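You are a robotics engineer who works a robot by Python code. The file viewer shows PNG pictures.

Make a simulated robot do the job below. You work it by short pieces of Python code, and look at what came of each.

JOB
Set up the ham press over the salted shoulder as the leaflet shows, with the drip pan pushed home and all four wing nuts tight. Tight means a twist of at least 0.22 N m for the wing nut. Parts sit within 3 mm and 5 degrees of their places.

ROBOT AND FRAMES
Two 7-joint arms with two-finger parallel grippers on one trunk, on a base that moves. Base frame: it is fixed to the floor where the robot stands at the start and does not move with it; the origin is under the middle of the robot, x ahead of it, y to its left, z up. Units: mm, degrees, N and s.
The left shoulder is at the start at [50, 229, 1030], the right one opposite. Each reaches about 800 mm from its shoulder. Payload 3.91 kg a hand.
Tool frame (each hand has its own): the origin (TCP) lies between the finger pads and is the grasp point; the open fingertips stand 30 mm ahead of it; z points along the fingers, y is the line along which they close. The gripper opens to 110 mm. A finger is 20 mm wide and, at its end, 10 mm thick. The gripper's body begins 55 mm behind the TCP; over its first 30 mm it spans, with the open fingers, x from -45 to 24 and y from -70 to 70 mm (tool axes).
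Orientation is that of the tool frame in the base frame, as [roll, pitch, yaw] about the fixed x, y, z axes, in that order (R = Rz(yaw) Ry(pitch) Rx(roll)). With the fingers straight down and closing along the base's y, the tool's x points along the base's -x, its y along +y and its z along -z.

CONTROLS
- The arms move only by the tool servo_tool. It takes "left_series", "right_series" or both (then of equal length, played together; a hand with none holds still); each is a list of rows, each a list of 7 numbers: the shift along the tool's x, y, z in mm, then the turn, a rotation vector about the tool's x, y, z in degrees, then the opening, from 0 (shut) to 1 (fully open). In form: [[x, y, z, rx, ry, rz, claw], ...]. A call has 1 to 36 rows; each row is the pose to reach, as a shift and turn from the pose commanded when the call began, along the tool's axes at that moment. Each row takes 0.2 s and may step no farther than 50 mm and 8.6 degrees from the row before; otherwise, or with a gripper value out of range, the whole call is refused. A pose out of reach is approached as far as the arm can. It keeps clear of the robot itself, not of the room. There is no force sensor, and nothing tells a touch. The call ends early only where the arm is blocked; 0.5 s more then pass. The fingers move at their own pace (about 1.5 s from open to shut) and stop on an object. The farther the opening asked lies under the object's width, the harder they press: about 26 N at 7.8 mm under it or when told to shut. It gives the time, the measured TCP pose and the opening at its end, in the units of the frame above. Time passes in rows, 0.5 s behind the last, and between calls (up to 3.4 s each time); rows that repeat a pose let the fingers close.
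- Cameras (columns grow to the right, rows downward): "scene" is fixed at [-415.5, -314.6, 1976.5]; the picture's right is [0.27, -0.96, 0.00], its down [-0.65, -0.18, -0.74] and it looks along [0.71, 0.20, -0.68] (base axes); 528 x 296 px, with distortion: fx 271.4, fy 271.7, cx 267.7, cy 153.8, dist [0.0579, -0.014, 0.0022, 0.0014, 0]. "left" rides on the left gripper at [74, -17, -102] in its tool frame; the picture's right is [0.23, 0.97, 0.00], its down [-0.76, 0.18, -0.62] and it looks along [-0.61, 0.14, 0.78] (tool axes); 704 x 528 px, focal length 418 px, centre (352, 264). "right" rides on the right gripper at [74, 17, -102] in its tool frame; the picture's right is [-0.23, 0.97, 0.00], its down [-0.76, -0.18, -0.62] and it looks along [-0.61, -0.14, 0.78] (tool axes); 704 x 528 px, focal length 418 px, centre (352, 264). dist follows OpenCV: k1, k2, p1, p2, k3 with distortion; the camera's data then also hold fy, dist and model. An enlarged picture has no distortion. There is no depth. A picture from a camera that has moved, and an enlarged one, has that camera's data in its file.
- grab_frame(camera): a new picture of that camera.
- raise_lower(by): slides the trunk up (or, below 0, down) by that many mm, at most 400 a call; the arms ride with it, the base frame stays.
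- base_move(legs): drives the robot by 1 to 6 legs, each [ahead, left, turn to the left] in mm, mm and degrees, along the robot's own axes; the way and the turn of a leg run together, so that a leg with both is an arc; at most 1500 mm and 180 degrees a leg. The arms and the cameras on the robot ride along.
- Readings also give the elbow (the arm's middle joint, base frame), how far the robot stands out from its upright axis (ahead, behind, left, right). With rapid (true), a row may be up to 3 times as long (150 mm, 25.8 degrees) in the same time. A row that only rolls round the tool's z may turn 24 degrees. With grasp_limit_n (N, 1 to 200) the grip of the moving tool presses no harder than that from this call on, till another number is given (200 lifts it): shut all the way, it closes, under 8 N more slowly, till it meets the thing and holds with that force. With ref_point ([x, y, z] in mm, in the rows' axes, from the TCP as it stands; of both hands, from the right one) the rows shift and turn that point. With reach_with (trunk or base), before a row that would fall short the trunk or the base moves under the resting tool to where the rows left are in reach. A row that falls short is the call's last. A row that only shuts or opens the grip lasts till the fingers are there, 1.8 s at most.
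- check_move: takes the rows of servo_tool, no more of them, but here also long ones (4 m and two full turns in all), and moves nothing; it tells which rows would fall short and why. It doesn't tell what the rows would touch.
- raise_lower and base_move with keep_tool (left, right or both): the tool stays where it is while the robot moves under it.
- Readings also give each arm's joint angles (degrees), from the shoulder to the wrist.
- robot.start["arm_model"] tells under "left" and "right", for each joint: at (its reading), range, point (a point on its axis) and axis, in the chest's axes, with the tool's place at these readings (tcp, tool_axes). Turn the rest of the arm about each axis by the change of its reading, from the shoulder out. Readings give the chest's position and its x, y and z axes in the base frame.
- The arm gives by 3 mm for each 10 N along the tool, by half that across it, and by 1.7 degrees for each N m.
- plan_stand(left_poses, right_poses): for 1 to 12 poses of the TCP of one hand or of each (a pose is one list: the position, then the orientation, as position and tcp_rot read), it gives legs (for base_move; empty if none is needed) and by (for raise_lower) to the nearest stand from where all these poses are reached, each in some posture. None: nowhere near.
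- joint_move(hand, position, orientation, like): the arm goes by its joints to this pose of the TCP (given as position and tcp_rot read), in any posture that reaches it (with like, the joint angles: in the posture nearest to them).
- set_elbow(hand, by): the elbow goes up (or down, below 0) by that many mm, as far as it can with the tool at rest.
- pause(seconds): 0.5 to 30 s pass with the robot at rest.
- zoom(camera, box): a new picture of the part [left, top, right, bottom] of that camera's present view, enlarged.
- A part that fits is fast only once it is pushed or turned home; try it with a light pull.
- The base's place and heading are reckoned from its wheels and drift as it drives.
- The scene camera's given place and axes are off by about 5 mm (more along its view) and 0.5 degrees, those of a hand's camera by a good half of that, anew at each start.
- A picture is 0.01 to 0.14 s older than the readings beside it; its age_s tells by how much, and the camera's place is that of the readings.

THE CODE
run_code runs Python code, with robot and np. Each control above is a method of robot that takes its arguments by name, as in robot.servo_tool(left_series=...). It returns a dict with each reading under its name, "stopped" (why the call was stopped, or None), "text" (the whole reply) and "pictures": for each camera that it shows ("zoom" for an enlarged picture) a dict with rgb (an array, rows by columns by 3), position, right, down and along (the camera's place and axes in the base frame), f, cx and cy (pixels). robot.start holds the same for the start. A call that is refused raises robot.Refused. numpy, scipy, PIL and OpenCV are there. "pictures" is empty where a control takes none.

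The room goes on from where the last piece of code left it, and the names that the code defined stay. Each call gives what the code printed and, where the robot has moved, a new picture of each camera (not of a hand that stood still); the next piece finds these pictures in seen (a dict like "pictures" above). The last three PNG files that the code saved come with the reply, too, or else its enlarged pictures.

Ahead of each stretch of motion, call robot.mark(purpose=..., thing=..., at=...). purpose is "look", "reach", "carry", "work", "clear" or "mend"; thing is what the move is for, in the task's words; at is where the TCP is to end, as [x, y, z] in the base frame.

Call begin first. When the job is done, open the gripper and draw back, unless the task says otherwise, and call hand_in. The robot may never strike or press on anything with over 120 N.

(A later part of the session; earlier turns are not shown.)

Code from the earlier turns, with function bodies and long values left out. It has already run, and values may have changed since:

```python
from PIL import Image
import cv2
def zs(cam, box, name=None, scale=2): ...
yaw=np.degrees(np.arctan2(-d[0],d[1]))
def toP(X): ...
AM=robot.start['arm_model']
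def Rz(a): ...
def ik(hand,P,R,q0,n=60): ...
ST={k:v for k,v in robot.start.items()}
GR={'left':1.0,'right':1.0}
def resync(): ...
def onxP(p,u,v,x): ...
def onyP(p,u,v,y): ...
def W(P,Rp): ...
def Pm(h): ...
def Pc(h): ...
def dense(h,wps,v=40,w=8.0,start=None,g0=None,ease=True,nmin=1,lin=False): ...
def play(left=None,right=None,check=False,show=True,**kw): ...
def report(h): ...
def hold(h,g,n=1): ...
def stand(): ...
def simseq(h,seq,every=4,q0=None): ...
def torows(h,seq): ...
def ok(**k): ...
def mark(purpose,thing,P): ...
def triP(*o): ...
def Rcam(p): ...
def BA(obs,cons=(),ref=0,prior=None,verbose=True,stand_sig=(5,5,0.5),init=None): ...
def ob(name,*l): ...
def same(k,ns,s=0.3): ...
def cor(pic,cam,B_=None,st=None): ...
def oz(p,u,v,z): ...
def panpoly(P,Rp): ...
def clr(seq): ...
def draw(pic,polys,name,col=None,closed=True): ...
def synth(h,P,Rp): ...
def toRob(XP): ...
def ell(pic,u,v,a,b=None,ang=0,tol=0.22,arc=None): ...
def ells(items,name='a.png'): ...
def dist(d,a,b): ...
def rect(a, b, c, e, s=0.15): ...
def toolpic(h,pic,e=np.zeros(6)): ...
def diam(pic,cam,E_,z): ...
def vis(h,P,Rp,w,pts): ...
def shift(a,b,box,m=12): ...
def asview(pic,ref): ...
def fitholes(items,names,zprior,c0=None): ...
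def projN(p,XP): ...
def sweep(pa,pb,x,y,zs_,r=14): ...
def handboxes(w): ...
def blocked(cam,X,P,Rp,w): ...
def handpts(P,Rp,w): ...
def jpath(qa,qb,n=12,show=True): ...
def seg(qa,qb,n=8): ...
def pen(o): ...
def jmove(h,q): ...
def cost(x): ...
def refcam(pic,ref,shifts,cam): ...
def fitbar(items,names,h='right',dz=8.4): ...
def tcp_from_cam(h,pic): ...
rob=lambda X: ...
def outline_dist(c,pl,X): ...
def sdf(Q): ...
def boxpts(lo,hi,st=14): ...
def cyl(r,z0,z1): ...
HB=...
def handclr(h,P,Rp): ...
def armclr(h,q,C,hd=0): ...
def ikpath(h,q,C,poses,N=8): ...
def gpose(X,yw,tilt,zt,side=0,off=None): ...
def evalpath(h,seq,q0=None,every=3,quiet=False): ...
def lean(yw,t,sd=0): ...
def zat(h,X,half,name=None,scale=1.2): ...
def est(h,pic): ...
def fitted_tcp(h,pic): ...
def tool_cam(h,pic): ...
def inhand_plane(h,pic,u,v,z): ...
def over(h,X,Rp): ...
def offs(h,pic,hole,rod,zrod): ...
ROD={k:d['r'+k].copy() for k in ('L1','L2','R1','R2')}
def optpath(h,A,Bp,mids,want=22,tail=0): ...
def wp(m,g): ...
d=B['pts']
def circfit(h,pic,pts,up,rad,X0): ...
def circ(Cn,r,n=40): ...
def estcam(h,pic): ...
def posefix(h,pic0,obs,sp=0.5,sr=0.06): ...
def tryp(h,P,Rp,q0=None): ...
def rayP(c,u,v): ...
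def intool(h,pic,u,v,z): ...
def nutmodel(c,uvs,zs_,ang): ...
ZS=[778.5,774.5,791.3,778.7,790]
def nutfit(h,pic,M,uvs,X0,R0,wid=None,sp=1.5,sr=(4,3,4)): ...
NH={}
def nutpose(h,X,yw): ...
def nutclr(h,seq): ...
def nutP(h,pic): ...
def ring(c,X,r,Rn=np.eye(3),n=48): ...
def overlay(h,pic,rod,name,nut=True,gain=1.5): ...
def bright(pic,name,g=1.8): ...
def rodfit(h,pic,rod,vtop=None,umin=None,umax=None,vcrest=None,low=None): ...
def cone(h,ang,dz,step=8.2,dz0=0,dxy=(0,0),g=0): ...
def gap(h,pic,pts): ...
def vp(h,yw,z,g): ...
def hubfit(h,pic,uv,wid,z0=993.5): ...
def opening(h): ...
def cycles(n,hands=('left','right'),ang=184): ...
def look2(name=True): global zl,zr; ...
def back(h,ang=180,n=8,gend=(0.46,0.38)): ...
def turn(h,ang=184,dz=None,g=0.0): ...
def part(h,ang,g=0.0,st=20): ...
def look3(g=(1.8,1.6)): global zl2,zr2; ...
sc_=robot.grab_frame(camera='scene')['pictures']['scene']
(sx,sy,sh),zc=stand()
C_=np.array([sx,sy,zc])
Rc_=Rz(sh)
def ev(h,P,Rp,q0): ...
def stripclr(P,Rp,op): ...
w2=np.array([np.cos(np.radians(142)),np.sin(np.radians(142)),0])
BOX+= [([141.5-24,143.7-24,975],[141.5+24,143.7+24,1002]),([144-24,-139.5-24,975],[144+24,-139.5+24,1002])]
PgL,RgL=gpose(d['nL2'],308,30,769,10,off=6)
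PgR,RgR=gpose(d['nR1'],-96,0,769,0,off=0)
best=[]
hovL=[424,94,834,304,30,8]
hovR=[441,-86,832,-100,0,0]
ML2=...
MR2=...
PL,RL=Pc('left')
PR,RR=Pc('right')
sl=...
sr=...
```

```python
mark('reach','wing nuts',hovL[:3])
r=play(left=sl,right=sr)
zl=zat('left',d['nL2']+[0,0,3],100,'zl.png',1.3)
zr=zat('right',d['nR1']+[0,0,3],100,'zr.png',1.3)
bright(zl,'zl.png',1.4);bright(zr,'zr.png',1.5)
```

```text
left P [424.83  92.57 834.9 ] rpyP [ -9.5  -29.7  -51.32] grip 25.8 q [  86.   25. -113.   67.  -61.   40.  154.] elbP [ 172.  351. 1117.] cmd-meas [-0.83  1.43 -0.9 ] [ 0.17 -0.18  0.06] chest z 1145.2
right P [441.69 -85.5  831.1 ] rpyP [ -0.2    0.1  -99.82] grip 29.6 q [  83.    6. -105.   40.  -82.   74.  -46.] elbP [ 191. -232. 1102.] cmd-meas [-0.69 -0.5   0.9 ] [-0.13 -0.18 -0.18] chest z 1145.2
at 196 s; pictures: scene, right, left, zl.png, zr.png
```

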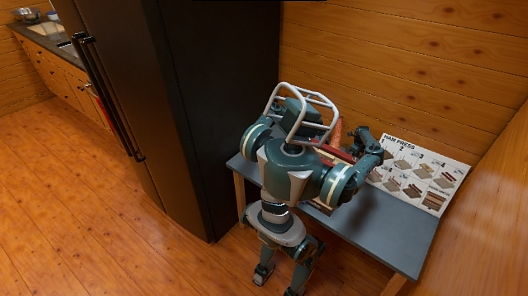

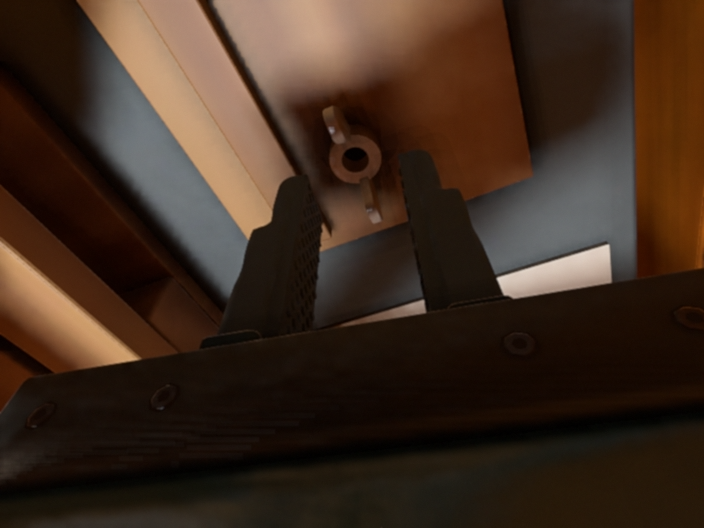

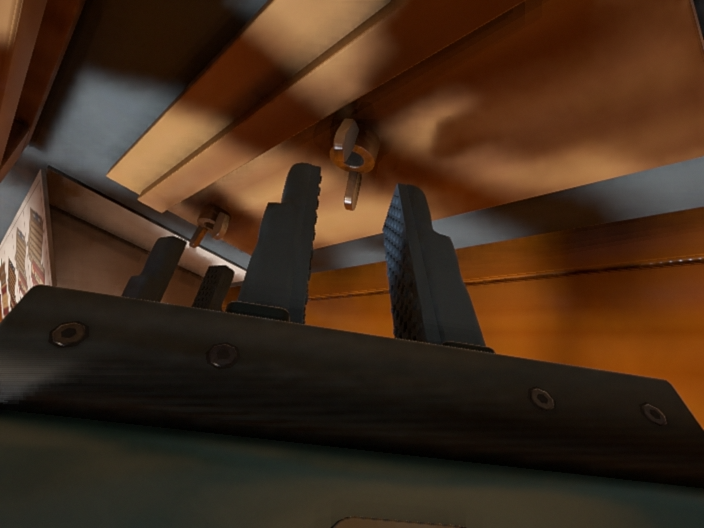

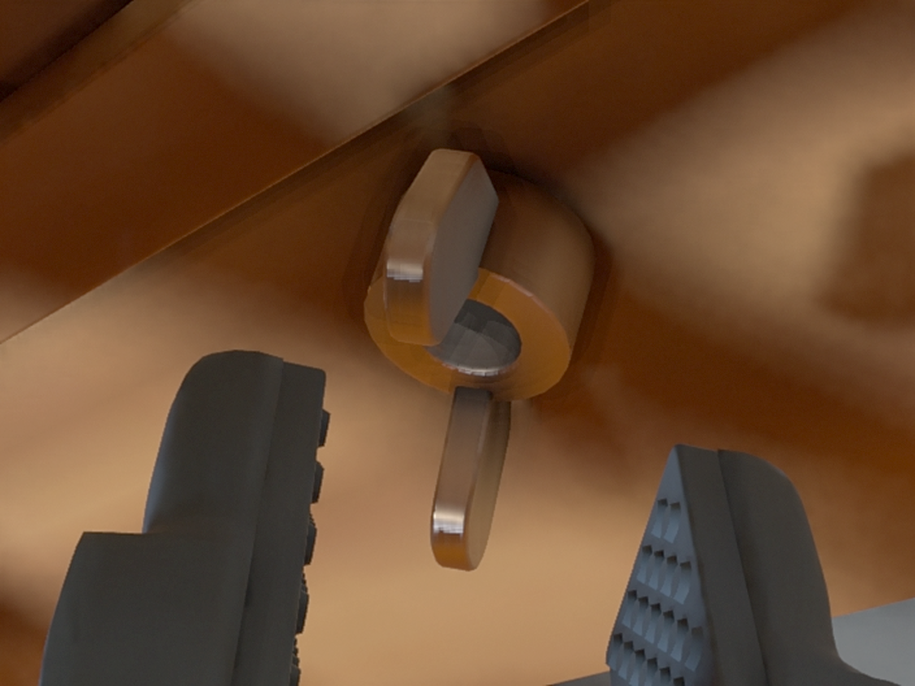

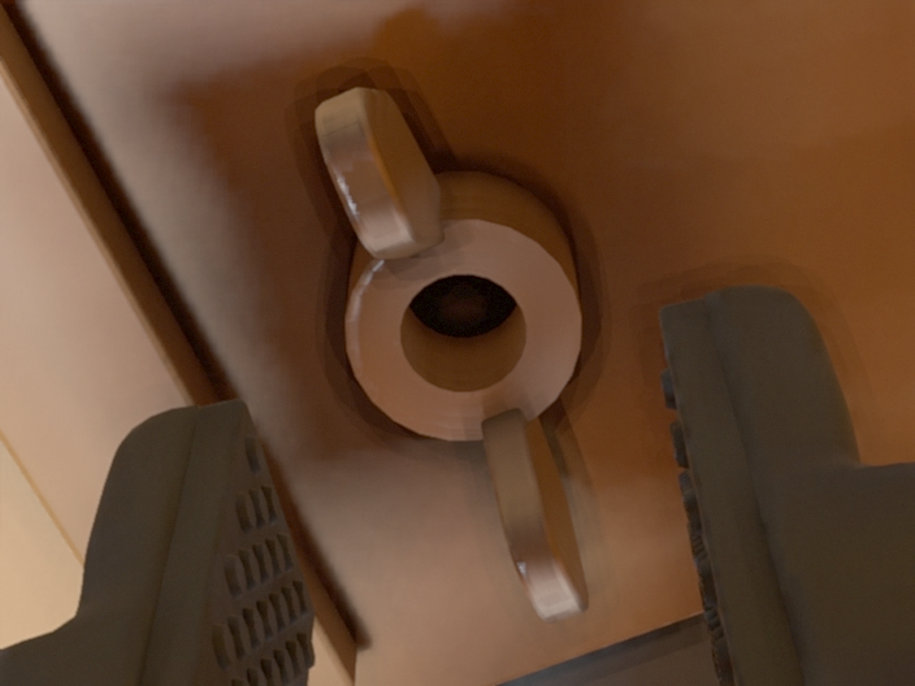

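```python
cl=cor(zl,'left');cr=cor(zr,'right')
XL=oz(cl,468,333,778.5);XR=oz(cr,464,330,778.5);print(XL,XR)
def wdir(c,a,b,za=791.3,zb=790): 
    v=oz(c,*a,za)-oz(c,*b,zb);return np.degrees(np.arctan2(v[1],v[0]))
print(wdir(cl,(413,343),(452,568)),wdir(cr,(393,257),(565,617)))
print('strip L',oz(cl,590,0,775),oz(cl,300,168,775),oz(cl,0,343,775),'R',oz(cr,0,55,775),oz(cr,190,405,775))
for h,pic in (('left',zl),('right',zr)): print(h,Pc(h)[0]-Pm(h)[0],Pc(h)[0]-tcp_from_cam(h,pic)[0])
for yw in (300,304,308):
  for sd in (4,7,10):
    P,Rp=gpose(XL,yw,30,769,sd,off=6);print(yw,sd,P,'strip %.1f'%stripclr(P,Rp,23),tryp('left',P,Rp))
for yw in (-96,-104,-111):
    P,Rp=gpose(XR,yw,0,769,0,off=0);print(yw,P,'strip %.1f'%stripclr(P,Rp,24),tryp('right',P,Rp))
```

```text
[435.11  59.12 778.5 ] [441.64 -82.01 778.5 ]
139.7482534060338 90.61757143696494
strip L [413.9   91.92 775.  ] [414.11  57.03 775.  ] [414.53   5.16 775.  ] R [416.25 -48.08 775.  ] [416.03 -80.59 775.  ]
left [-0.83  1.43 -0.9 ] [-0.04  3.67  0.92]
right [-0.69 -0.5   0.9 ] [-0.67 -1.59  2.38]
300 4 [431.95  68.63 800.6 ] strip 0.2 hand 16 arm 30 err 0.0/0.0 q [82.0, 19.0, -113.0, 60.0, -63.0, 38.0, 149.0] elb [179.0, 321.0, 1095.0]
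300 7 [433.26  69.38 800.97] strip 0.4 hand 17 arm 34 err 0.0/0.0 q [80.0, 18.0, -111.0, 57.0, -60.0, 41.0, 146.0] elb [179.0, 319.0, 1088.0]
300 10 [434.56  70.13 801.25] strip 0.9 hand 16 arm 33 err 0.0/0.0 q [79.0, 18.0, -108.0, 53.0, -57.0, 45.0, 143.0] elb [179.0, 315.0, 1082.0]
304 4 [431.3   68.38 800.6 ] strip 0.7 hand 15 arm 27 err 0.0/0.0 q [83.0, 19.0, -116.0, 63.0, -65.0, 35.0, 157.0] elb [180.0, 322.0, 1102.0]
304 7 [432.55  69.23 800.97] strip 0.8 hand 17 arm 32 err 0.0/0.0 q [82.0, 19.0, -113.0, 60.0, -62.0, 38.0, 153.0] elb [179.0, 322.0, 1094.0]
304 10 [433.8   70.07 801.25] strip 1.4 hand 19 arm 36 err 0.0/0.0 q [80.0, 18.0, -110.0, 57.0, -58.0, 41.0, 149.0] elb [178.0, 320.0, 1087.0]
308 4 [430.66  68.09 800.6 ] strip 1.3 hand 12 arm 23 err 0.0/0.0 q [85.0, 19.0, -119.0, 65.0, -67.0, 32.0, 164.0] elb [181.0, 321.0, 1110.0]
308 7 [431.85  69.02 800.97] strip 1.4 hand 16 arm 28 err 0.0/0.0 q [83.0, 19.0, -116.0, 62.0, -64.0, 35.0, 160.0] elb [180.0, 323.0, 1101.0]
308 10 [433.04  69.95 801.25] strip 1.9 hand 18 arm 33 err 0.0/0.0 q [81.0, 19.0, -113.0, 59.0, -60.0, 38.0, 156.0] elb [179.0, 323.0, 1093.0]
-96 [441.64 -82.01 799.  ] strip 5.0 hand 30 arm 20 err 0.0/0.0 q [79.0, 3.0, -106.0, 35.0, -83.0, 72.0, -52.0] elb [189.0, -217.0, 1080.0]
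-104 [441.64 -82.01 799.  ] strip 4.1 hand 39 arm 21 err 0.0/0.0 q [79.0, 3.0, -106.0, 35.0, -83.0, 72.0, -44.0] elb [189.0, -217.0, 1081.0]
-111 [441.64 -82.01 799.  ] strip 3.8 hand 43 arm 21 err 0.0/0.0 q [79.0, 3.0, -106.0, 35.0, -83.0, 72.0, -37.0] elb [189.0, -217.0, 1081.0]
at 196 s; pictures: none, as the robot has not moved
```

```python
PgL,RgL=gpose(XL,305,30,768.6,7,off=6.5);PgR,RgR=gpose(XR,-110,0,769.3,0,off=0)
oL=np.array([-0.1,3.0,1.0]);oR=np.array([-0.7,-1.4,1.8])
sl=dense('left',[(PgL+oL+[-2,4,11],RgL,0.215)],v=10,w=5,nmin=4)
sr=dense('right',[(PgR+oR+[0,0,11],RgR,0.222)],v=10,w=5,nmin=4)
evalpath('left',sl,quiet=True);evalpath('right',sr,quiet=True)
if ok(left=sl,right=sr):
    mark('reach','wing nuts',PgL)
    r=play(left=sl,right=sr)
    zl=zs('left',[258,100,458,250],None,1.3);zr=zs('right',[258,100,458,250],None,1.3)
    bright(zl,'zl.png',1.4);bright(zr,'zr.png',1.5)
```

```text
left 5 rows; min hand 20 arm 39 maxerr 0.0/0.0 elbow |y| 350
right 4 rows; min hand 28 arm 32 maxerr 0.0/0.0 elbow |y| 233
5 rows: every row is in reach
left P [429.95  74.78 811.1 ] rpyP [ -8.3  -29.8  -50.92] grip 23.4 q [  84.   20. -114.   63.  -62.   38.  155.] elbP [ 177.  330. 1101.] cmd-meas [0.59 1.07 1.47] [ 0.16 -0.13  0.06] chest z 1145.2
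right P [442.11 -82.08 810.8 ] rpyP [  -0.3     0.1  -110.02] grip 24.1 q [  80.    4. -105.   36.  -82.   73.  -38.] elbP [ 190. -218. 1087.] cmd-meas [-1.16 -1.33  1.3 ] [-0.2  -0.25  0.02] chest z 1145.2
at 198 s; pictures: scene, right, left, zl.png, zr.png
```

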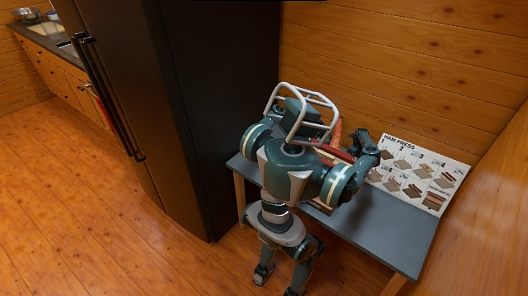

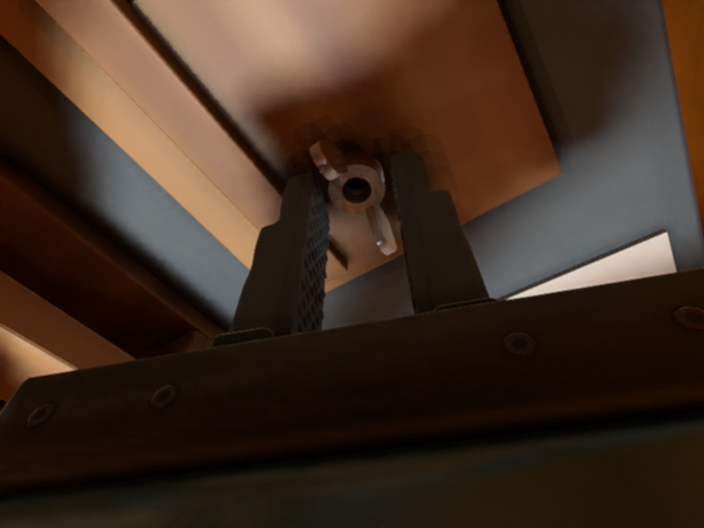

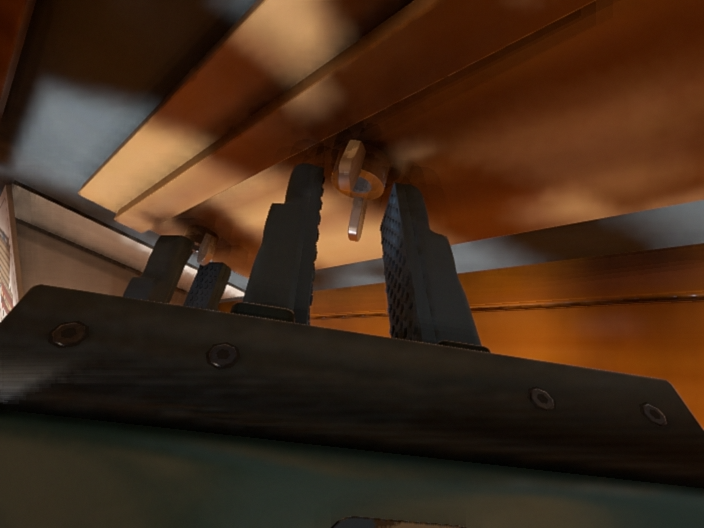

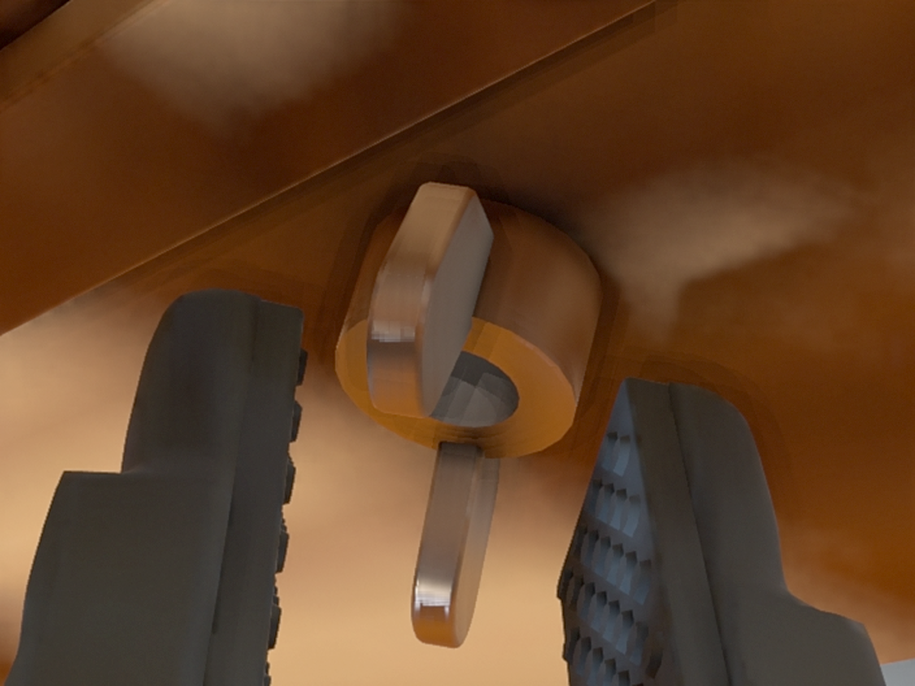

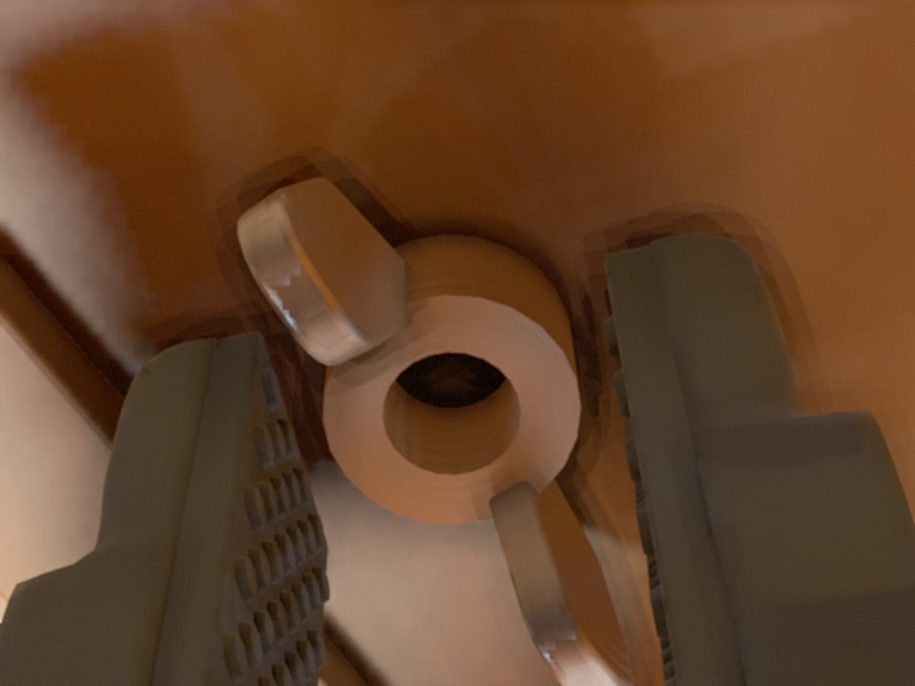

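```python
cl=cor(zl,'left');cr=cor(zr,'right')
XL2,tL=intool('left',zl,456,386,778.5);XR2,tR=intool('right',zr,452,409,778.5)
print(XL2,tL,XR2,tR)
for h,pic,Pg,X0,X1 in (('left',zl,PgL,XL,XL2),('right',zr,PgR,XR,XR2)):
    Pcam=tcp_from_cam(h,pic)[0];print(h,Pcam,Pm(h)[0],'step',Pg+(X1-X0)-Pcam)
R_=ring(cl,XL2,9.97,n=120);print(R_[:,0].max()-R_[:,0].min(),577-335)
R_=ring(cr,XR2,9.97,n=120);print(R_[:,0].max()-R_[:,0].min(),581-323)
mL2=nutmodel(cl,[(456,386),(444,184),(399,414),(461,443),(438,645)],ZS,139.7)
mR2=nutmodel(cr,[(452,409),(298,183),(344,360),(511,492)],ZS[:4],90.6)
print(mL2,mR2)
```

```text
[435.46  60.68 778.5 ] [ 3.49  0.74 34.71] [440.98 -82.23 778.5 ] [-1.03 -0.69 32.89]
left [430.03  74.28 810.17] [429.95  74.78 811.1 ] step [ 2.98 -3.88 -9.6 ]
right [442.12 -81.64 811.39] [442.11 -82.08 810.8 ] step [ -1.13  -0.59 -12.09]
242.559328479516 242
256.8695290079474 258
[[  0.     0.     0.  ]
 [ 19.08   0.96  -4.  ]
 [ 14.47   0.51  12.8 ]
 [ -7.9   -0.12   0.2 ]
 [-23.45   0.02  11.5 ]] [[ 0.    0.    0.  ]
 [20.12  0.41 -4.  ]
 [13.08  0.41 12.8 ]
 [-8.72  0.08  0.2 ]]
at 198 s; pictures: none, as the robot has not moved
```

```python
PL,RL=Pc('left');PR,RR=Pc('right')
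tl=PL+[2.9,-3.8,-9.8];tr=PR+[-0.8,-0.4,-11.6]
sl=dense('left',[(tl,RL,0.215)],v=6,nmin=3);sr=dense('right',[(tr,RR,0.222)],v=6,nmin=3)
n=max(len(sl),len(sr));sl+=[sl[-1]]*(n-len(sl));sr+=[sr[-1]]*(n-len(sr))
sl+= [(*sl[-1][:2],g) for g in (0.215,0.0,0.0)];sr+=[(*sr[-1][:2],g) for g in (0.222,0.0,0.0)]
mark('reach','wing nuts',tl)
r=play(left=sl,right=sr)
zl=zs('left',[258,118,458,268],None,1.3);zr=zs('right',[258,118,458,268],None,1.3)
bright(zl,'zl.png',1.4);bright(zr,'zr.png',1.5)
```

```text
left P [432.84  70.45 803.2 ] rpyP [ -8.   -29.6  -51.32] grip 17.7 q [  82.   19. -114.   61.  -62.   38.  154.] elbP [ 178.  322. 1100.] cmd-meas [ 0.61  1.59 -0.43] [-0.16 -0.05  0.31] chest z 1145.2
right P [441.68 -81.82 800.3 ] rpyP [  -0.2     0.1  -110.02] grip 17.8 q [  79.    3. -106.   34.  -82.   72.  -38.] elbP [ 188. -216. 1079.] cmd-meas [-1.53 -1.99  0.2 ] [-0.16 -0.15  0.02] chest z 1145.2
at 200 s; pictures: scene, right, left, zl.png, zr.png
```

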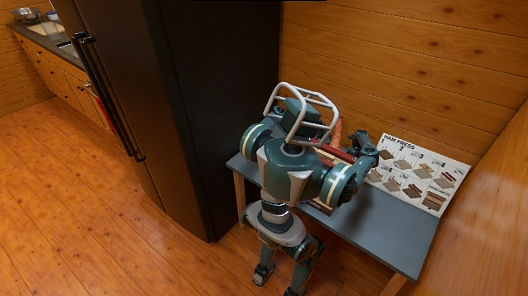

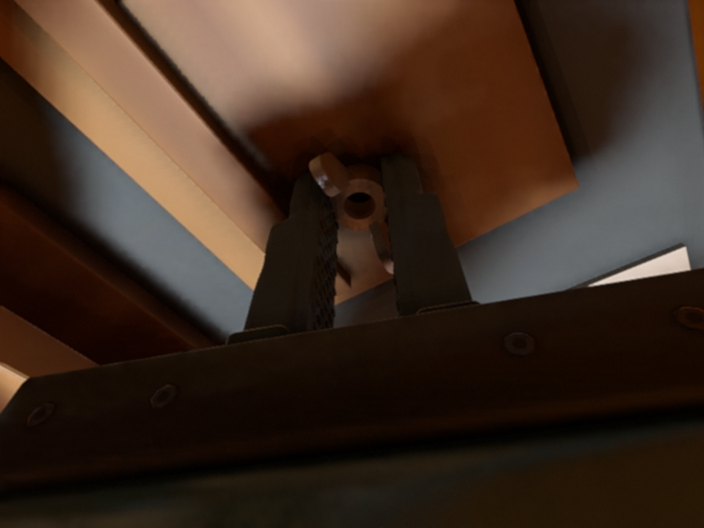

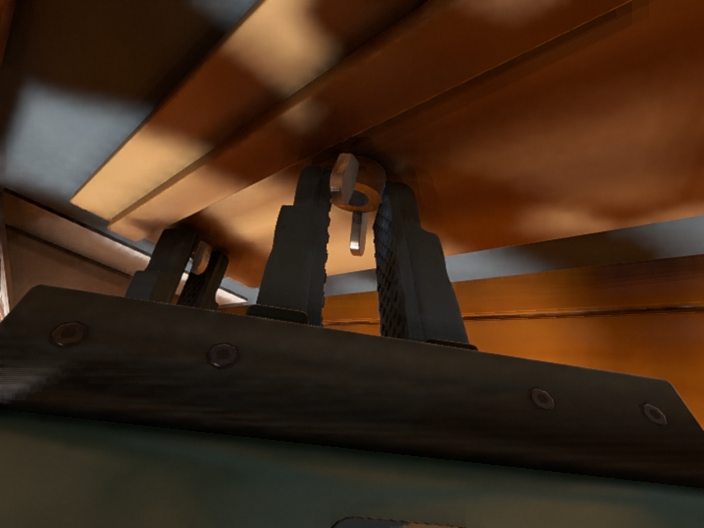

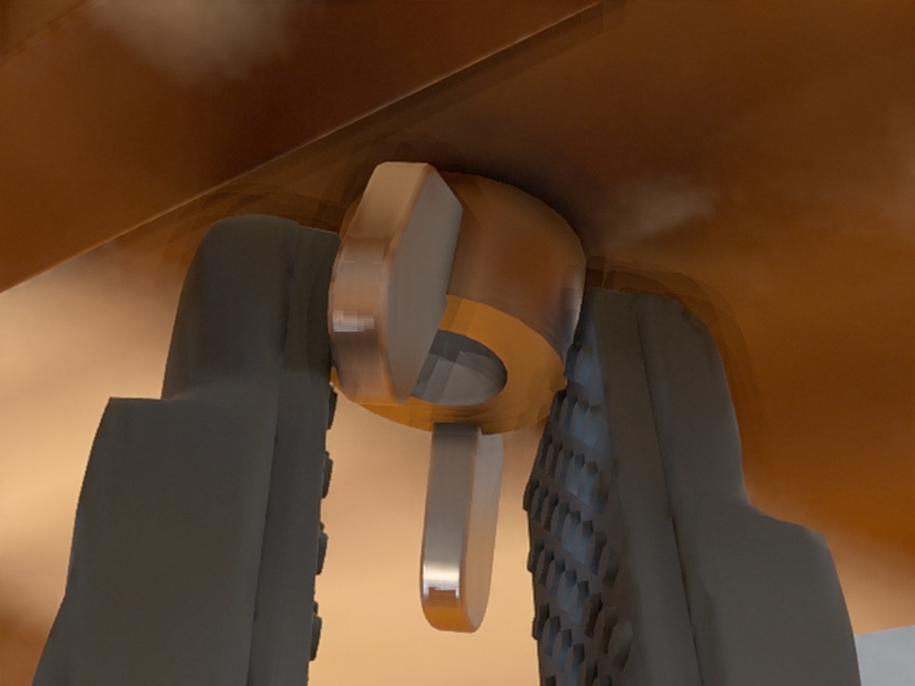

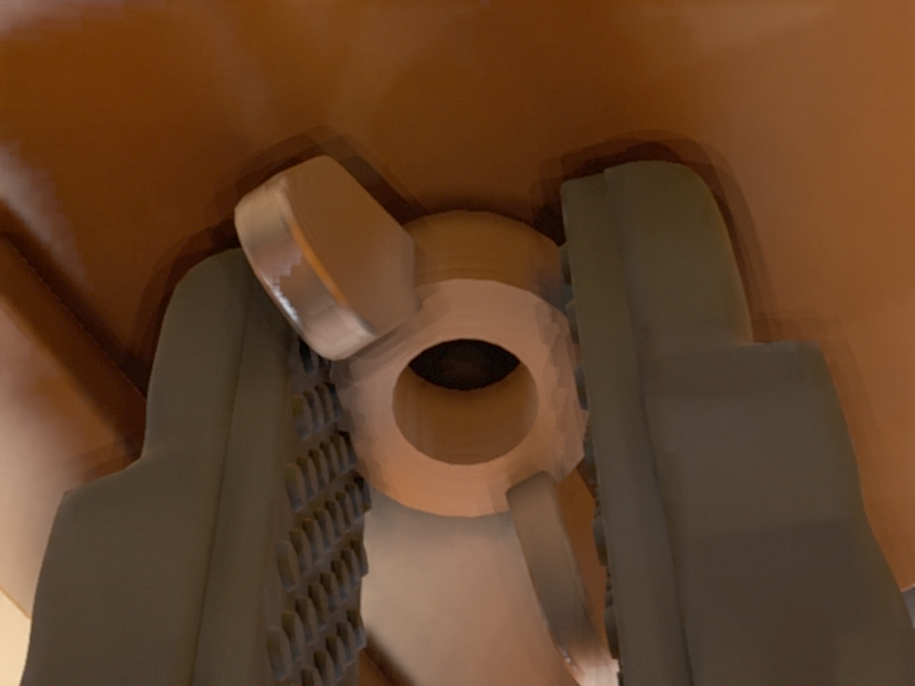

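```python
NH['left']=nutfit('left',zl,mL2,[(442,364),(402,163),(368,403),(456,425),(452,630)],XL2,Rz(139.7),sp=1.5,sr=(6,4,8))
NH['right']=nutfit('right',zr,mR2,[(465,398),(300,165),(355,352),(528,482)],XR2,Rz(90.6),sp=1.2,sr=(1.5,1.5,4))
zl_g,zr_g=zl,zr
def nutpose(h,X,yw):
    """held nut upright, hub top centre at X; yw is the hand's yaw"""
    t,Rn=NH[h];Rp=Rn.T;v=Rp[:,1];a=np.degrees(np.arctan2(v[1],v[0]))-90;Rp=Rz(yw-a)@Rp
    return np.array(X,float)-Rp@t,Rp
ROD['L2']=np.array([257.4,144.4,984.8]);ROD['R2']=np.array([259.6,-139.2,984.8])
PL,RL=Pc('left');PR,RR=Pc('right')
oR=np.array([-0.6,-0.7,1.2]);oL=np.array([0.6,1.4,1.5])
eL=nutpose('left',ROD['L2']+oL+[0,0,12+9],250);eR=nutpose('right',ROD['R2']+oR+[0,0,12+9],0)
print(eL[0],eR[0])
wl=[(PL+[-2,4,16],RL,0),wp([422,98,840,302,30,7],0),wp([396,125,882,290,29,6],0),wp([364,148,945,276,29,4],0),wp([322,158,1022,262,29,2],0),(eL[0]+[18,3,14],nutpose('left',[0,0,0],253)[1],0),(*eL,0)]
wr=[(PR+[0,0,18],RR,0),wp([432,-90,855,-108,0,0],0),wp([402,-102,905,-106,0,0],0),wp([360,-114,970,-98,0,0],0),wp([318,-126,1035,-75,0,0],0),(eR[0]+[22,3,20],nutpose('right',[0,0,0],-35)[1],0),(*eR,0)]
sr=dense('right',wr,v=36,w=8.2);sl=dense('left',wl,v=36,nmin=len(sr))
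qR=evalpath('right',sr,every=2);print(nutclr('right',sr));qL=evalpath('left',sl,every=4);print(nutclr('left',sl))
ok(left=sl,right=sr)
s=[(*W(*nutpose('left',ROD['L2']+[0,0,9],250-a)),0) for a in range(0,200,8)];evalpath('left',s,q0=qL,every=4)
```

```text
left d [-0.1, -2.14, -0.1, 1.36, -0.08, 4.86] res [-0.1, 0.9, 0.2, -0.6, -0.1, 0.4, 0.1, -1.1, 0.0, 0.4] 
 in tool [2.16, -0.18, 26.7] axis [-0.491, -0.097, -0.866] wing [0.835, -0.337, -0.436]
right d [-0.16, -2.16, -0.67, 1.45, 0.18, 0.49] res [0.2, -0.2, -0.3, -0.8, -0.1, 0.4, 0.2, 0.5] 
 in tool [-1.27, 0.15, 22.17] axis [0.014, 0.019, -1.0] wing [0.933, -0.36, 0.006]
[ 264.25  155.55 1031.45] [ 258.05 -140.48 1029.18]
1 [434. -88. 848.] [  85.    9. -105.   47.  -82.   75.  -34.] err 0/0 elb [ 192. -250. 1113.] hand 35 arm 58
3 [ 400. -103.  909.] [  93.   19. -105.   67.  -82.   79.  -28.] err 0/0 elb [ 183. -304. 1156.] hand 37 arm 86
5 [ 361. -114.  968.] [ 100.   27. -103.   81.  -80.   83.  -28.] err 0/0 elb [ 167. -341. 1190.] hand 47 arm 141
7 [ 329. -123. 1023.] [ 105.   32. -100.   90.  -77.   89.  -41.] err 0/0 elb [ 150. -365. 1215.] hand 92 arm 182
9 [ 307. -129. 1041.] [107.  35. -97.  95. -76.  91. -54.] err 0/0 elb [ 140. -380. 1220.] hand 109 arm 190
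11 [ 291. -135. 1047.] [107.  38. -96.  99. -76.  92. -69.] err 0/0 elb [ 132. -392. 1219.] hand 116 arm 193
13 [ 279. -138. 1049.] [107.  40. -94. 103. -75.  92. -84.] err 0/0 elb [ 127. -401. 1216.] hand 116 arm 184
15 [ 267. -140. 1043.] [105.  41. -93. 105. -76.  93. -98.] err 0/0 elb [ 124. -406. 1210.] hand 112 arm 179
17 [ 259. -140. 1032.] [ 104.   42.  -93.  108.  -77.   92. -111.] err 0/0 elb [ 123. -410. 1203.] hand 101 arm 175
18 [ 258. -140. 1029.] [ 103.   42.  -93.  108.  -77.   92. -114.] err 0/0 elb [ 123. -411. 1201.] hand 98 arm 174
right 19 rows; min hand 34 arm 36 maxerr 0.0/0.0 elbow |y| 411
[23, 52, 62, 56, 63, 63, 50, 47, 45, 39, 35, 33, 31, 29, 27, 23, 17, 12, 9]
3 [415. 107. 852.] [  88.   28. -112.   70.  -61.   44.  148.] err 0/0 elb [ 165.  368. 1127.] hand 33 arm 71
7 [380. 139. 914.] [  94.   37. -109.   80.  -59.   55.  135.] err 0/0 elb [ 143.  409. 1157.] hand 25 arm 108
11 [347. 154. 983.] [ 101.   42. -105.   86.  -56.   66.  126.] err 0/0 elb [ 123.  433. 1185.] hand 61 arm 84
15 [ 297.  158. 1041.] [ 106.   45. -102.   92.  -51.   78.  120.] err 0/0 elb [ 107.  446. 1206.] hand 113 arm 71
18 [ 264.  156. 1031.] [ 106.   47. -102.   98.  -51.   79.  117.] err 0/0 elb [ 101.  453. 1202.] hand 97 arm 64
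left 19 rows; min hand 18 arm 38 maxerr 0.0/0.0 elbow |y| 453
[15, 29, 41, 55, 66, 62, 63, 66, 62, 62, 55, 47, 43, 41, 35, 28, 23, 15, 9]
19 rows: every row is in reach
3 [ 267.  151. 1018.] [ 102.   39. -101.   89.  -51.   90.   95.] err 0/0 elb [ 131.  419. 1194.] hand 84 arm 98
7 [ 269.  145. 1018.] [ 101.   29. -100.   81.  -55.  104.   69.] err 0/0 elb [ 160.  372. 1194.] hand 86 arm 145
11 [ 267.  138. 1018.] [ 101.   22. -100.   81.  -63.  112.   43.] err 0/0 elb [ 174.  336. 1198.] hand 78 arm 159
15 [ 263.  134. 1018.] [ 102.   19. -100.   88.  -74.  115.   19.] err 0/0 elb [ 177.  320. 1205.] hand 79 arm 158
19 [ 256.  133. 1018.] [ 104.   20. -100.  100.  -85.  112.   -3.] err 0/0 elb [ 174.  326. 1215.] hand 68 arm 156
23 [ 250.  135. 1018.] [ 106.   25. -100.  114.  -96.  106.  -27.] err 0/0 elb [ 162.  352. 1222.] hand 45 arm 144
24 [ 249.  136. 1018.] [ 106.   27. -100.  118.  -99.  103.  -33.] err 0/0 elb [ 158.  362. 1223.] hand 45 arm 142
left 25 rows; min hand 45 arm 64 maxerr 0.0/0.0 elbow |y| 453
at 200 s; pictures: scene
```

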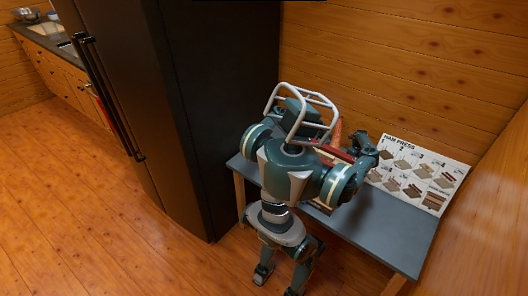

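```python
t_,Rn_=NH['right'];wv=np.array([Rn_[0,0],Rn_[1,0],0]);wv/=np.linalg.norm(wv);zv=np.array([0,0,-1.]);NH['right']=(t_,np.c_[wv,np.cross(zv,wv),zv])
eL=nutpose('left',ROD['L2']+oL+[0,0,12+9],272);eR=nutpose('right',ROD['R2']+oR+[0,0,12+9],0)
wl=[(PL+[-2,4,16],RL,0),wp([422,98,840,302,30,7],0),wp([398,125,882,292,29,6],0),wp([368,148,945,284,29,5],0),wp([324,158,1022,278,29,4],0),(eL[0]+[18,1,14],nutpose('left',[0,0,0],273)[1],0),(*eL,0)]
wr[-2:]=[(eR[0]+[22,3,20],nutpose('right',[0,0,0],-35)[1],0),(*eR,0)]
sr=dense('right',wr,v=36,w=8.2);sl=dense('left',wl,v=36,nmin=len(sr))
qL=evalpath('left',sl,every=6);print(nutclr('left',sl))
if ok(left=sl,right=sr):
    mark('carry','wing nuts to the rear rods',eL[0])
    r=play(left=sl,right=sr)
    zl=zs('left',[258,118,458,268],None,1.3);zr=zs('right',[258,118,458,268],None,1.3)
    bright(zl,'zl.png',1.4);bright(zr,'zr.png',1.5)
```

```text
5 [397. 125. 883.] [  91.   33. -111.   76.  -60.   49.  143.] err 0/0 elb [ 154.  392. 1145.] hand 33 arm 93
11 [348. 155. 986.] [ 103.   44. -108.   90.  -58.   61.  139.] err 0/0 elb [ 116.  439. 1193.] hand 59 arm 78
17 [ 265.  158. 1037.] [ 110.   53. -105.  106.  -55.   67.  140.] err 0/0 elb [  75.  474. 1210.] hand 92 arm 43
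18 [ 260.  157. 1031.] [ 110.   53. -106.  108.  -56.   67.  140.] err 0/0 elb [  74.  476. 1208.] hand 86 arm 41
left 19 rows; min hand 18 arm 38 maxerr 0.0/0.0 elbow |y| 476
[15, 29, 41, 55, 67, 64, 66, 67, 64, 63, 57, 50, 47, 43, 36, 28, 23, 15, 9]
19 rows: every row is in reach
STOPPED stopped in row 6 (right hand): the arm was blocked; the commanded pose is now the measured one
clock: 201.2
left_position: [948.1, -309.0, 850.3]
left_tcp_rot: [-172.3, 29.7, 101.3]
left_grip_width: 17.7
left_joint angles: [86.7, 27.1, -112.4, 69.3, -61.5, 41.8, 149.4]
left_elbow: [815.2, 26.5, 1130.2]
right_position: [860.0, -494.0, 902.8]
right_tcp_rot: [179.3, -0.4, 51.6]
right_grip_width: 17.8
right_joint angles: [90.9, 18.1, -104.4, 64.6, -83.5, 76.9, -28.3]
right_elbow: [578.2, -589.9, 1153.4]
left joints allow a turn about the tool's z of: [320.0, -50.0]
right joints allow a turn about the tool's z of: [200.0, -140.0]
trunk travel left (down, up): [-375.0, 128.0]
robot x, y, heading: [370.4, -172.2, -22.6]
stands out: [635.0, 295.0, 427.0, 378.0]
chest position: [372.5, -172.5, 1154.7]
chest axes: [[0.9242, -0.3819, -0.0003], [0.3819, 0.9242, 0.0], [0.0002, -0.0001, 1.0]]
stopped in row 6 (right hand): the arm was blocked; the commanded pose is now the measured one
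left P [417.87 104.62 850.3 ] rpyP [ -7.7  -29.7  -56.12] grip 17.7 q [  87.   27. -112.   69.  -62.   42.  149.] elbP [ 166.  363. 1130.] cmd-meas [-157.72   52.55  181.15] [  0.64  -0.97 -28.08] chest z 1154.7
right P [ 407.55 -100.02  902.8 ] rpyP [   0.7     0.4  -105.82] grip 17.8 q [  91.   18. -104.   65.  -84.   77.  -28.] elbP [ 184. -297. 1153.] cmd-meas [-149.81  -40.03  126.37] [ -0.86   0.37 105.82] chest z 1154.7
at 201 s; pictures: scene, right, left, zl.png, zr.png
```

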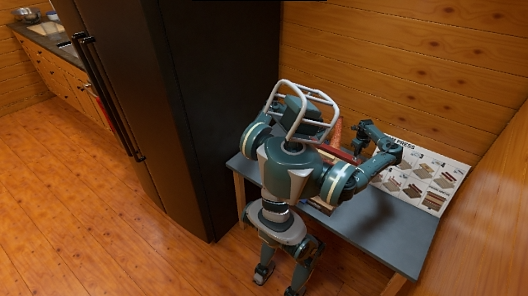

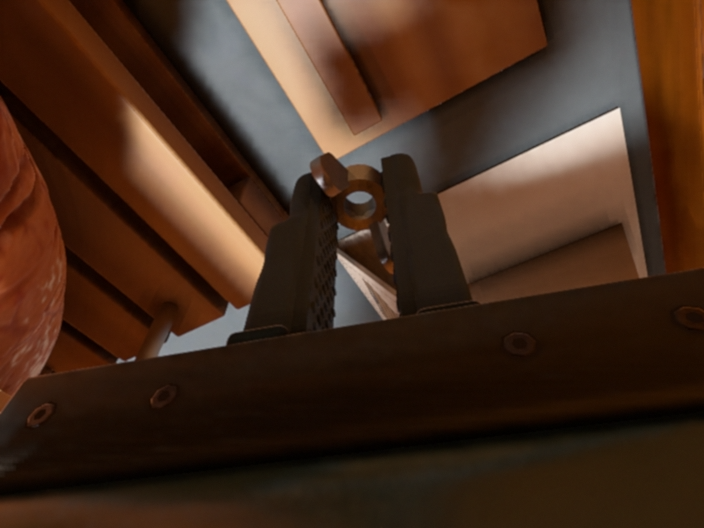

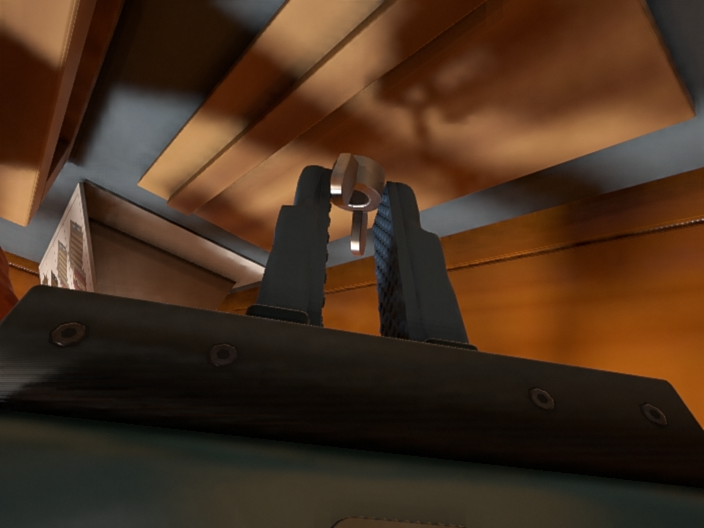

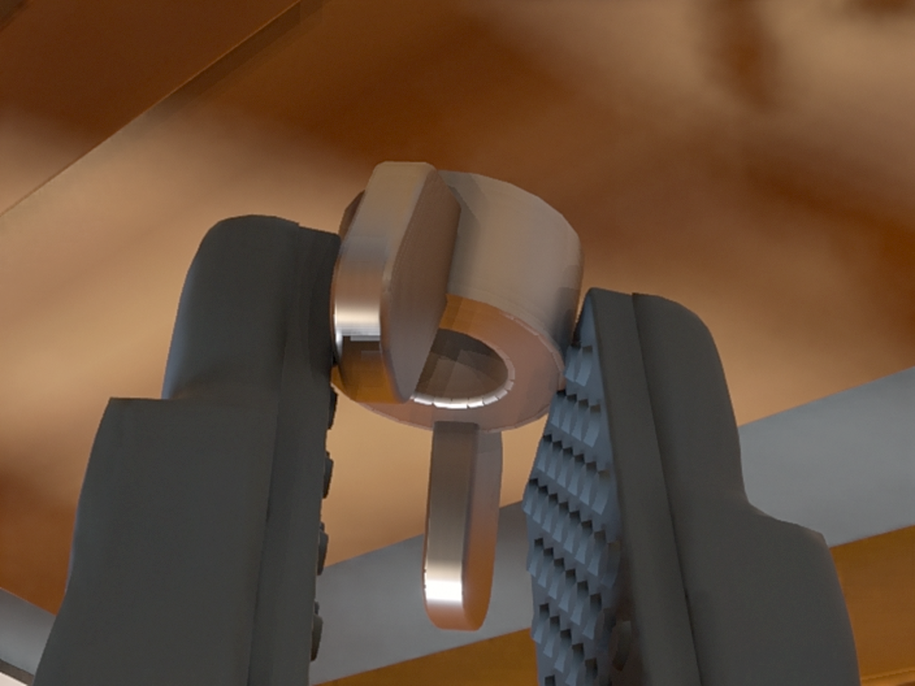

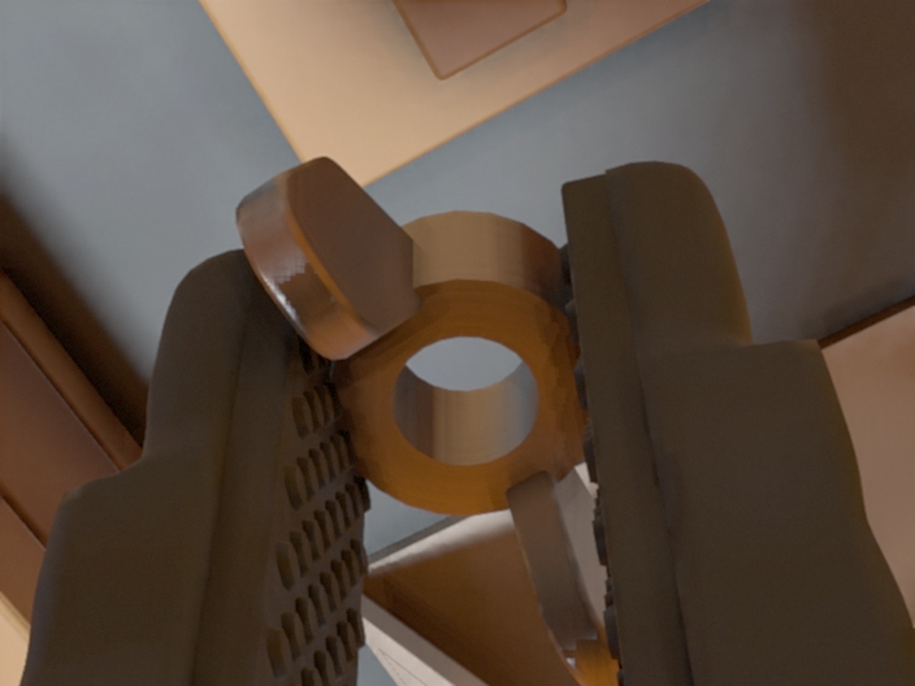

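```python
resync();GR['left']=0.0;GR['right']=0.0
sc2=robot.grab_frame(camera='scene')['pictures']['scene']
print('leaflet',shift(sc_,sc2,(400,178,450,205),m=5),shift(sc_,sc2,(440,160,475,185),m=5),'shank',shift(sc_,sc2,(328,112,346,135),m=5),'wall',shift(sc_,sc2,(60,30,120,110),m=5))
zs('scene',[290,85,450,205],'zs.png',1.6);
print([toP(s[0]).round(0).tolist() for s in sr[:8]]);print([toP(s[0]).round(0).tolist() for s in sl[:8]])
print(r.keys())
print(HB['right'].min(0),HB['right'].max(0),len(HB['right']))
```

```text
leaflet (array([ 0.02, -0.09]), 0.6165573596954346) (array([0.01, 0.  ]), 0.9610949754714966) shank (array([ 0.43, -1.54]), 0.918078601360321) wall (array([-0., -0.]), 0.9994618892669678)
[[440.0, -84.0, 818.0], [434.0, -88.0, 848.0], [419.0, -96.0, 879.0], [400.0, -103.0, 909.0], [381.0, -108.0, 938.0], [361.0, -114.0, 968.0], [344.0, -118.0, 997.0], [329.0, -123.0, 1023.0]]
[[433.0, 74.0, 812.0], [429.0, 82.0, 826.0], [423.0, 96.0, 838.0], [415.0, 108.0, 853.0], [406.0, 117.0, 867.0], [397.0, 125.0, 883.0], [389.0, 133.0, 899.0], [382.0, 140.0, 916.0]]
dict_keys(['stopped', 'text', 'clock', 'left_position', 'left_tcp_rot', 'left_grip_width', 'left_joint angles', 'left_elbow', 'right_position', 'right_tcp_rot', 'right_grip_width', 'right_joint angles', 'right_elbow', "left joints allow a turn about the tool's z of", "right joints allow a turn about the tool's z of", 'trunk travel left (down, up)', 'robot x, y, heading', 'stands out', 'chest position', 'chest axes', 'stopped in row 6 (right hand)', 'pictures'])
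[ -56.  -64. -225.] [ 98.  64. -55.] 628
at 201 s; pictures: zs.png
```

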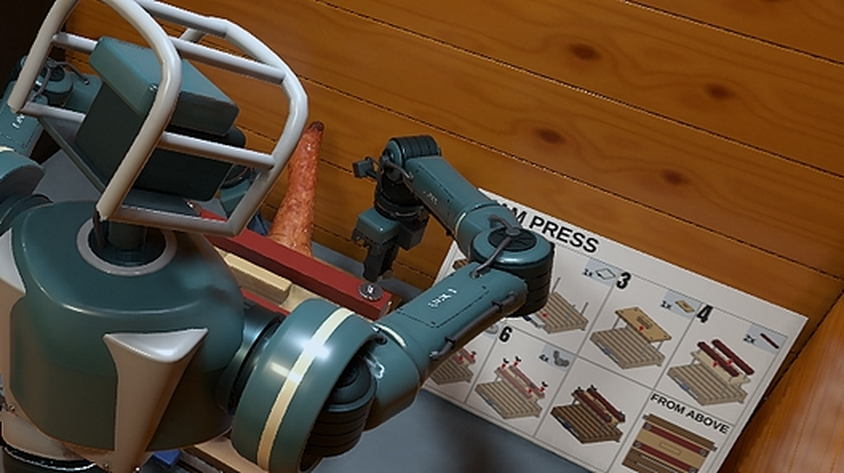

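```python
def crop(p,b,s=8): return cv2.resize(p['rgb'][b[1]:b[3],b[0]:b[2]],None,fx=s,fy=s,interpolation=cv2.INTER_CUBIC)
b=(315,105,375,175)
Image.fromarray(np.concatenate([crop(sc_,b),crop(sc2,b)],1)).save('cmp.png')
print(shift(sc_,sc2,(338,122,348,140),m=4),shift(sc_,sc2,(331,132,344,146),m=4))
# where the right hand was when it was blocked, against everything in my model
for i in (3,4,5,6):
    p,R,g=sr[i];P,Rp=toP(p),Rz(-yaw)@R;Q=P+HB['right']@Rp.T;k=sdf(Q).argmin();print(i,P.round(0),sdf(Q).min().round(0),Q[k].round(0))
print(ST['right_joint angles'],ST['left_joint angles'],AM['right']['range'])
```

```text
(array([-0.03,  0.01]), 0.9871901273727417) (array([0.03, 0.01]), 0.9950728416442871)
3 [ 400. -103.  909.] 37.0 [ 454. -145.  977.]
4 [ 381. -108.  938.] 41.0 [ 438. -147.  993.]
5 [ 361. -114.  968.] 47.0 [ 294. -130. 1023.]
6 [ 344. -118.  997.] 67.0 [ 280. -144. 1052.]
[90.9, 18.1, -104.4, 64.6, -83.5, 76.9, -28.3] [86.7, 27.1, -112.4, 69.3, -61.5, 41.8, 149.4] [[-66.0, 170.0], [-23.0, 147.0], [-147.0, 147.0], [2.0, 144.0], [-164.0, 164.0], [-115.0, 115.0], [-172.0, 172.0]]
at 201 s; pictures: cmp.png
```

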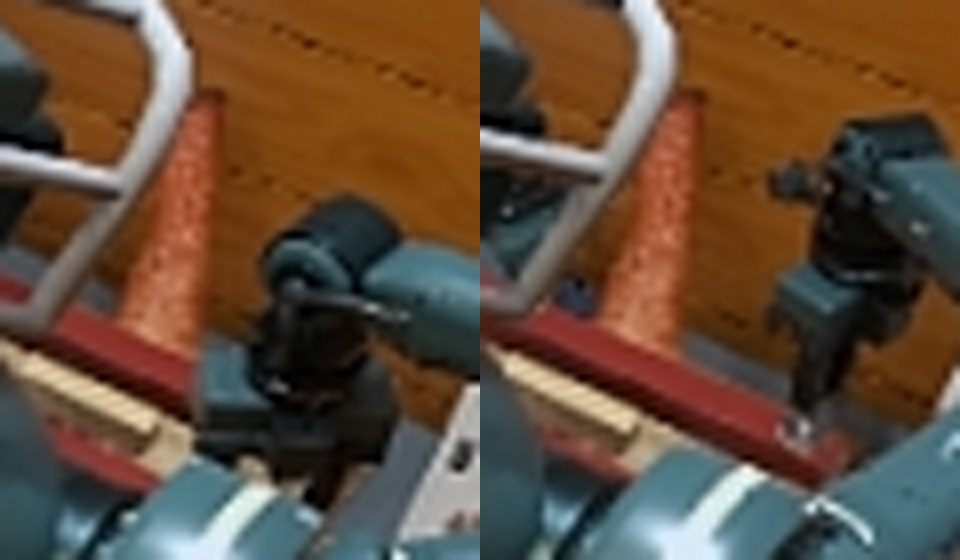

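```python
wl=[wp([398,125,882,292,29,6],0),wp([368,148,945,284,29,5],0),wp([324,158,1022,278,29,4],0),(eL[0]+[18,1,14],nutpose('left',[0,0,0],273)[1],0),(*eL,0)]
wr=[wp([368,-108,965,-103,0,0],0),wp([322,-124,1035,-75,0,0],0),(eR[0]+[22,3,20],nutpose('right',[0,0,0],-35)[1],0),(*eR,0)]
sr=dense('right',wr,v=20,w=8.2);sl=dense('left',wl,v=22,nmin=len(sr))
evalpath('left',sl,quiet=True);evalpath('right',sr,quiet=True);print(nutclr('left',sl),nutclr('right',sr))
if ok(left=sl,right=sr):
    mark('carry','wing nuts to the rear rods',eL[0])
    r=play(left=sl,right=sr)
    zl=zs('left',[258,118,458,268],None,1.3);zr=zs('right',[258,118,458,268],None,1.3)
    bright(zl,'zl.png',1.4);bright(zr,'zr.png',1.5)
```

```text
left 19 rows; min hand 25 arm 41 maxerr 0.0/0.0 elbow |y| 476
right 19 rows; min hand 39 arm 88 maxerr 0.0/0.0 elbow |y| 409
[59, 68, 65, 65, 68, 67, 64, 63, 59, 55, 49, 47, 44, 38, 32, 25, 21, 14, 9] [58, 60, 67, 72, 64, 56, 55, 51, 48, 42, 36, 33, 31, 29, 27, 23, 17, 12, 9]
19 rows: every row is in reach
STOPPED stopped in row 17 (right hand): the arm was blocked; the commanded pose is now the measured one
clock: 205.8
left_position: [864.5, -216.2, 1024.4]
left_tcp_rot: [-174.8, 29.2, 75.7]
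left_grip_width: 17.7
left_joint angles: [106.9, 49.0, -104.9, 98.8, -57.2, 65.9, 139.3]
left_elbow: [784.8, 142.8, 1205.1]
right_position: [721.7, -476.3, 1033.0]
right_tcp_rot: [-179.9, 0.0, 130.8]
right_grip_width: 17.8
right_joint angles: [103.9, 39.5, -93.2, 104.5, -78.2, 92.9, -88.2]
right_elbow: [488.5, -665.9, 1203.9]
left joints allow a turn about the tool's z of: [320.0, -50.0]
right joints allow a turn about the tool's z of: [280.0, -80.0]
trunk travel left (down, up): [-366.0, 137.0]
robot x, y, heading: [370.5, -172.5, -22.6]
stands out: [531.0, 295.0, 519.0, 471.0]
chest position: [371.2, -172.4, 1147.7]
chest axes: [[0.9242, -0.3819, 0.0003], [0.3819, 0.9242, 0.0], [-0.0003, 0.0001, 1.0]]
stopped in row 17 (right hand): the arm was blocked; the commanded pose is now the measured one
left P [ 305.05  158.22 1024.4 ] rpyP [ -5.2  -29.2  -81.72] grip 17.7 q [ 107.   49. -105.   99.  -57.   66.  139.] elbP [  94.  459. 1205.] cmd-meas [-44.9   -1.04   7.05] [-0.34  1.03 -3.71] chest z 1147.7
right P [ 273.05 -136.78 1033.  ] rpyP [ -0.1    0.   -26.62] grip 17.8 q [104.  40. -93. 104. -78.  93. -88.] elbP [ 131. -401. 1204.] cmd-meas [-15.32  -3.27  -3.83] [ 0.1  -0.02 26.62] chest z 1147.7
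at 206 s; pictures: scene, right, left, zl.png, zr.png
```

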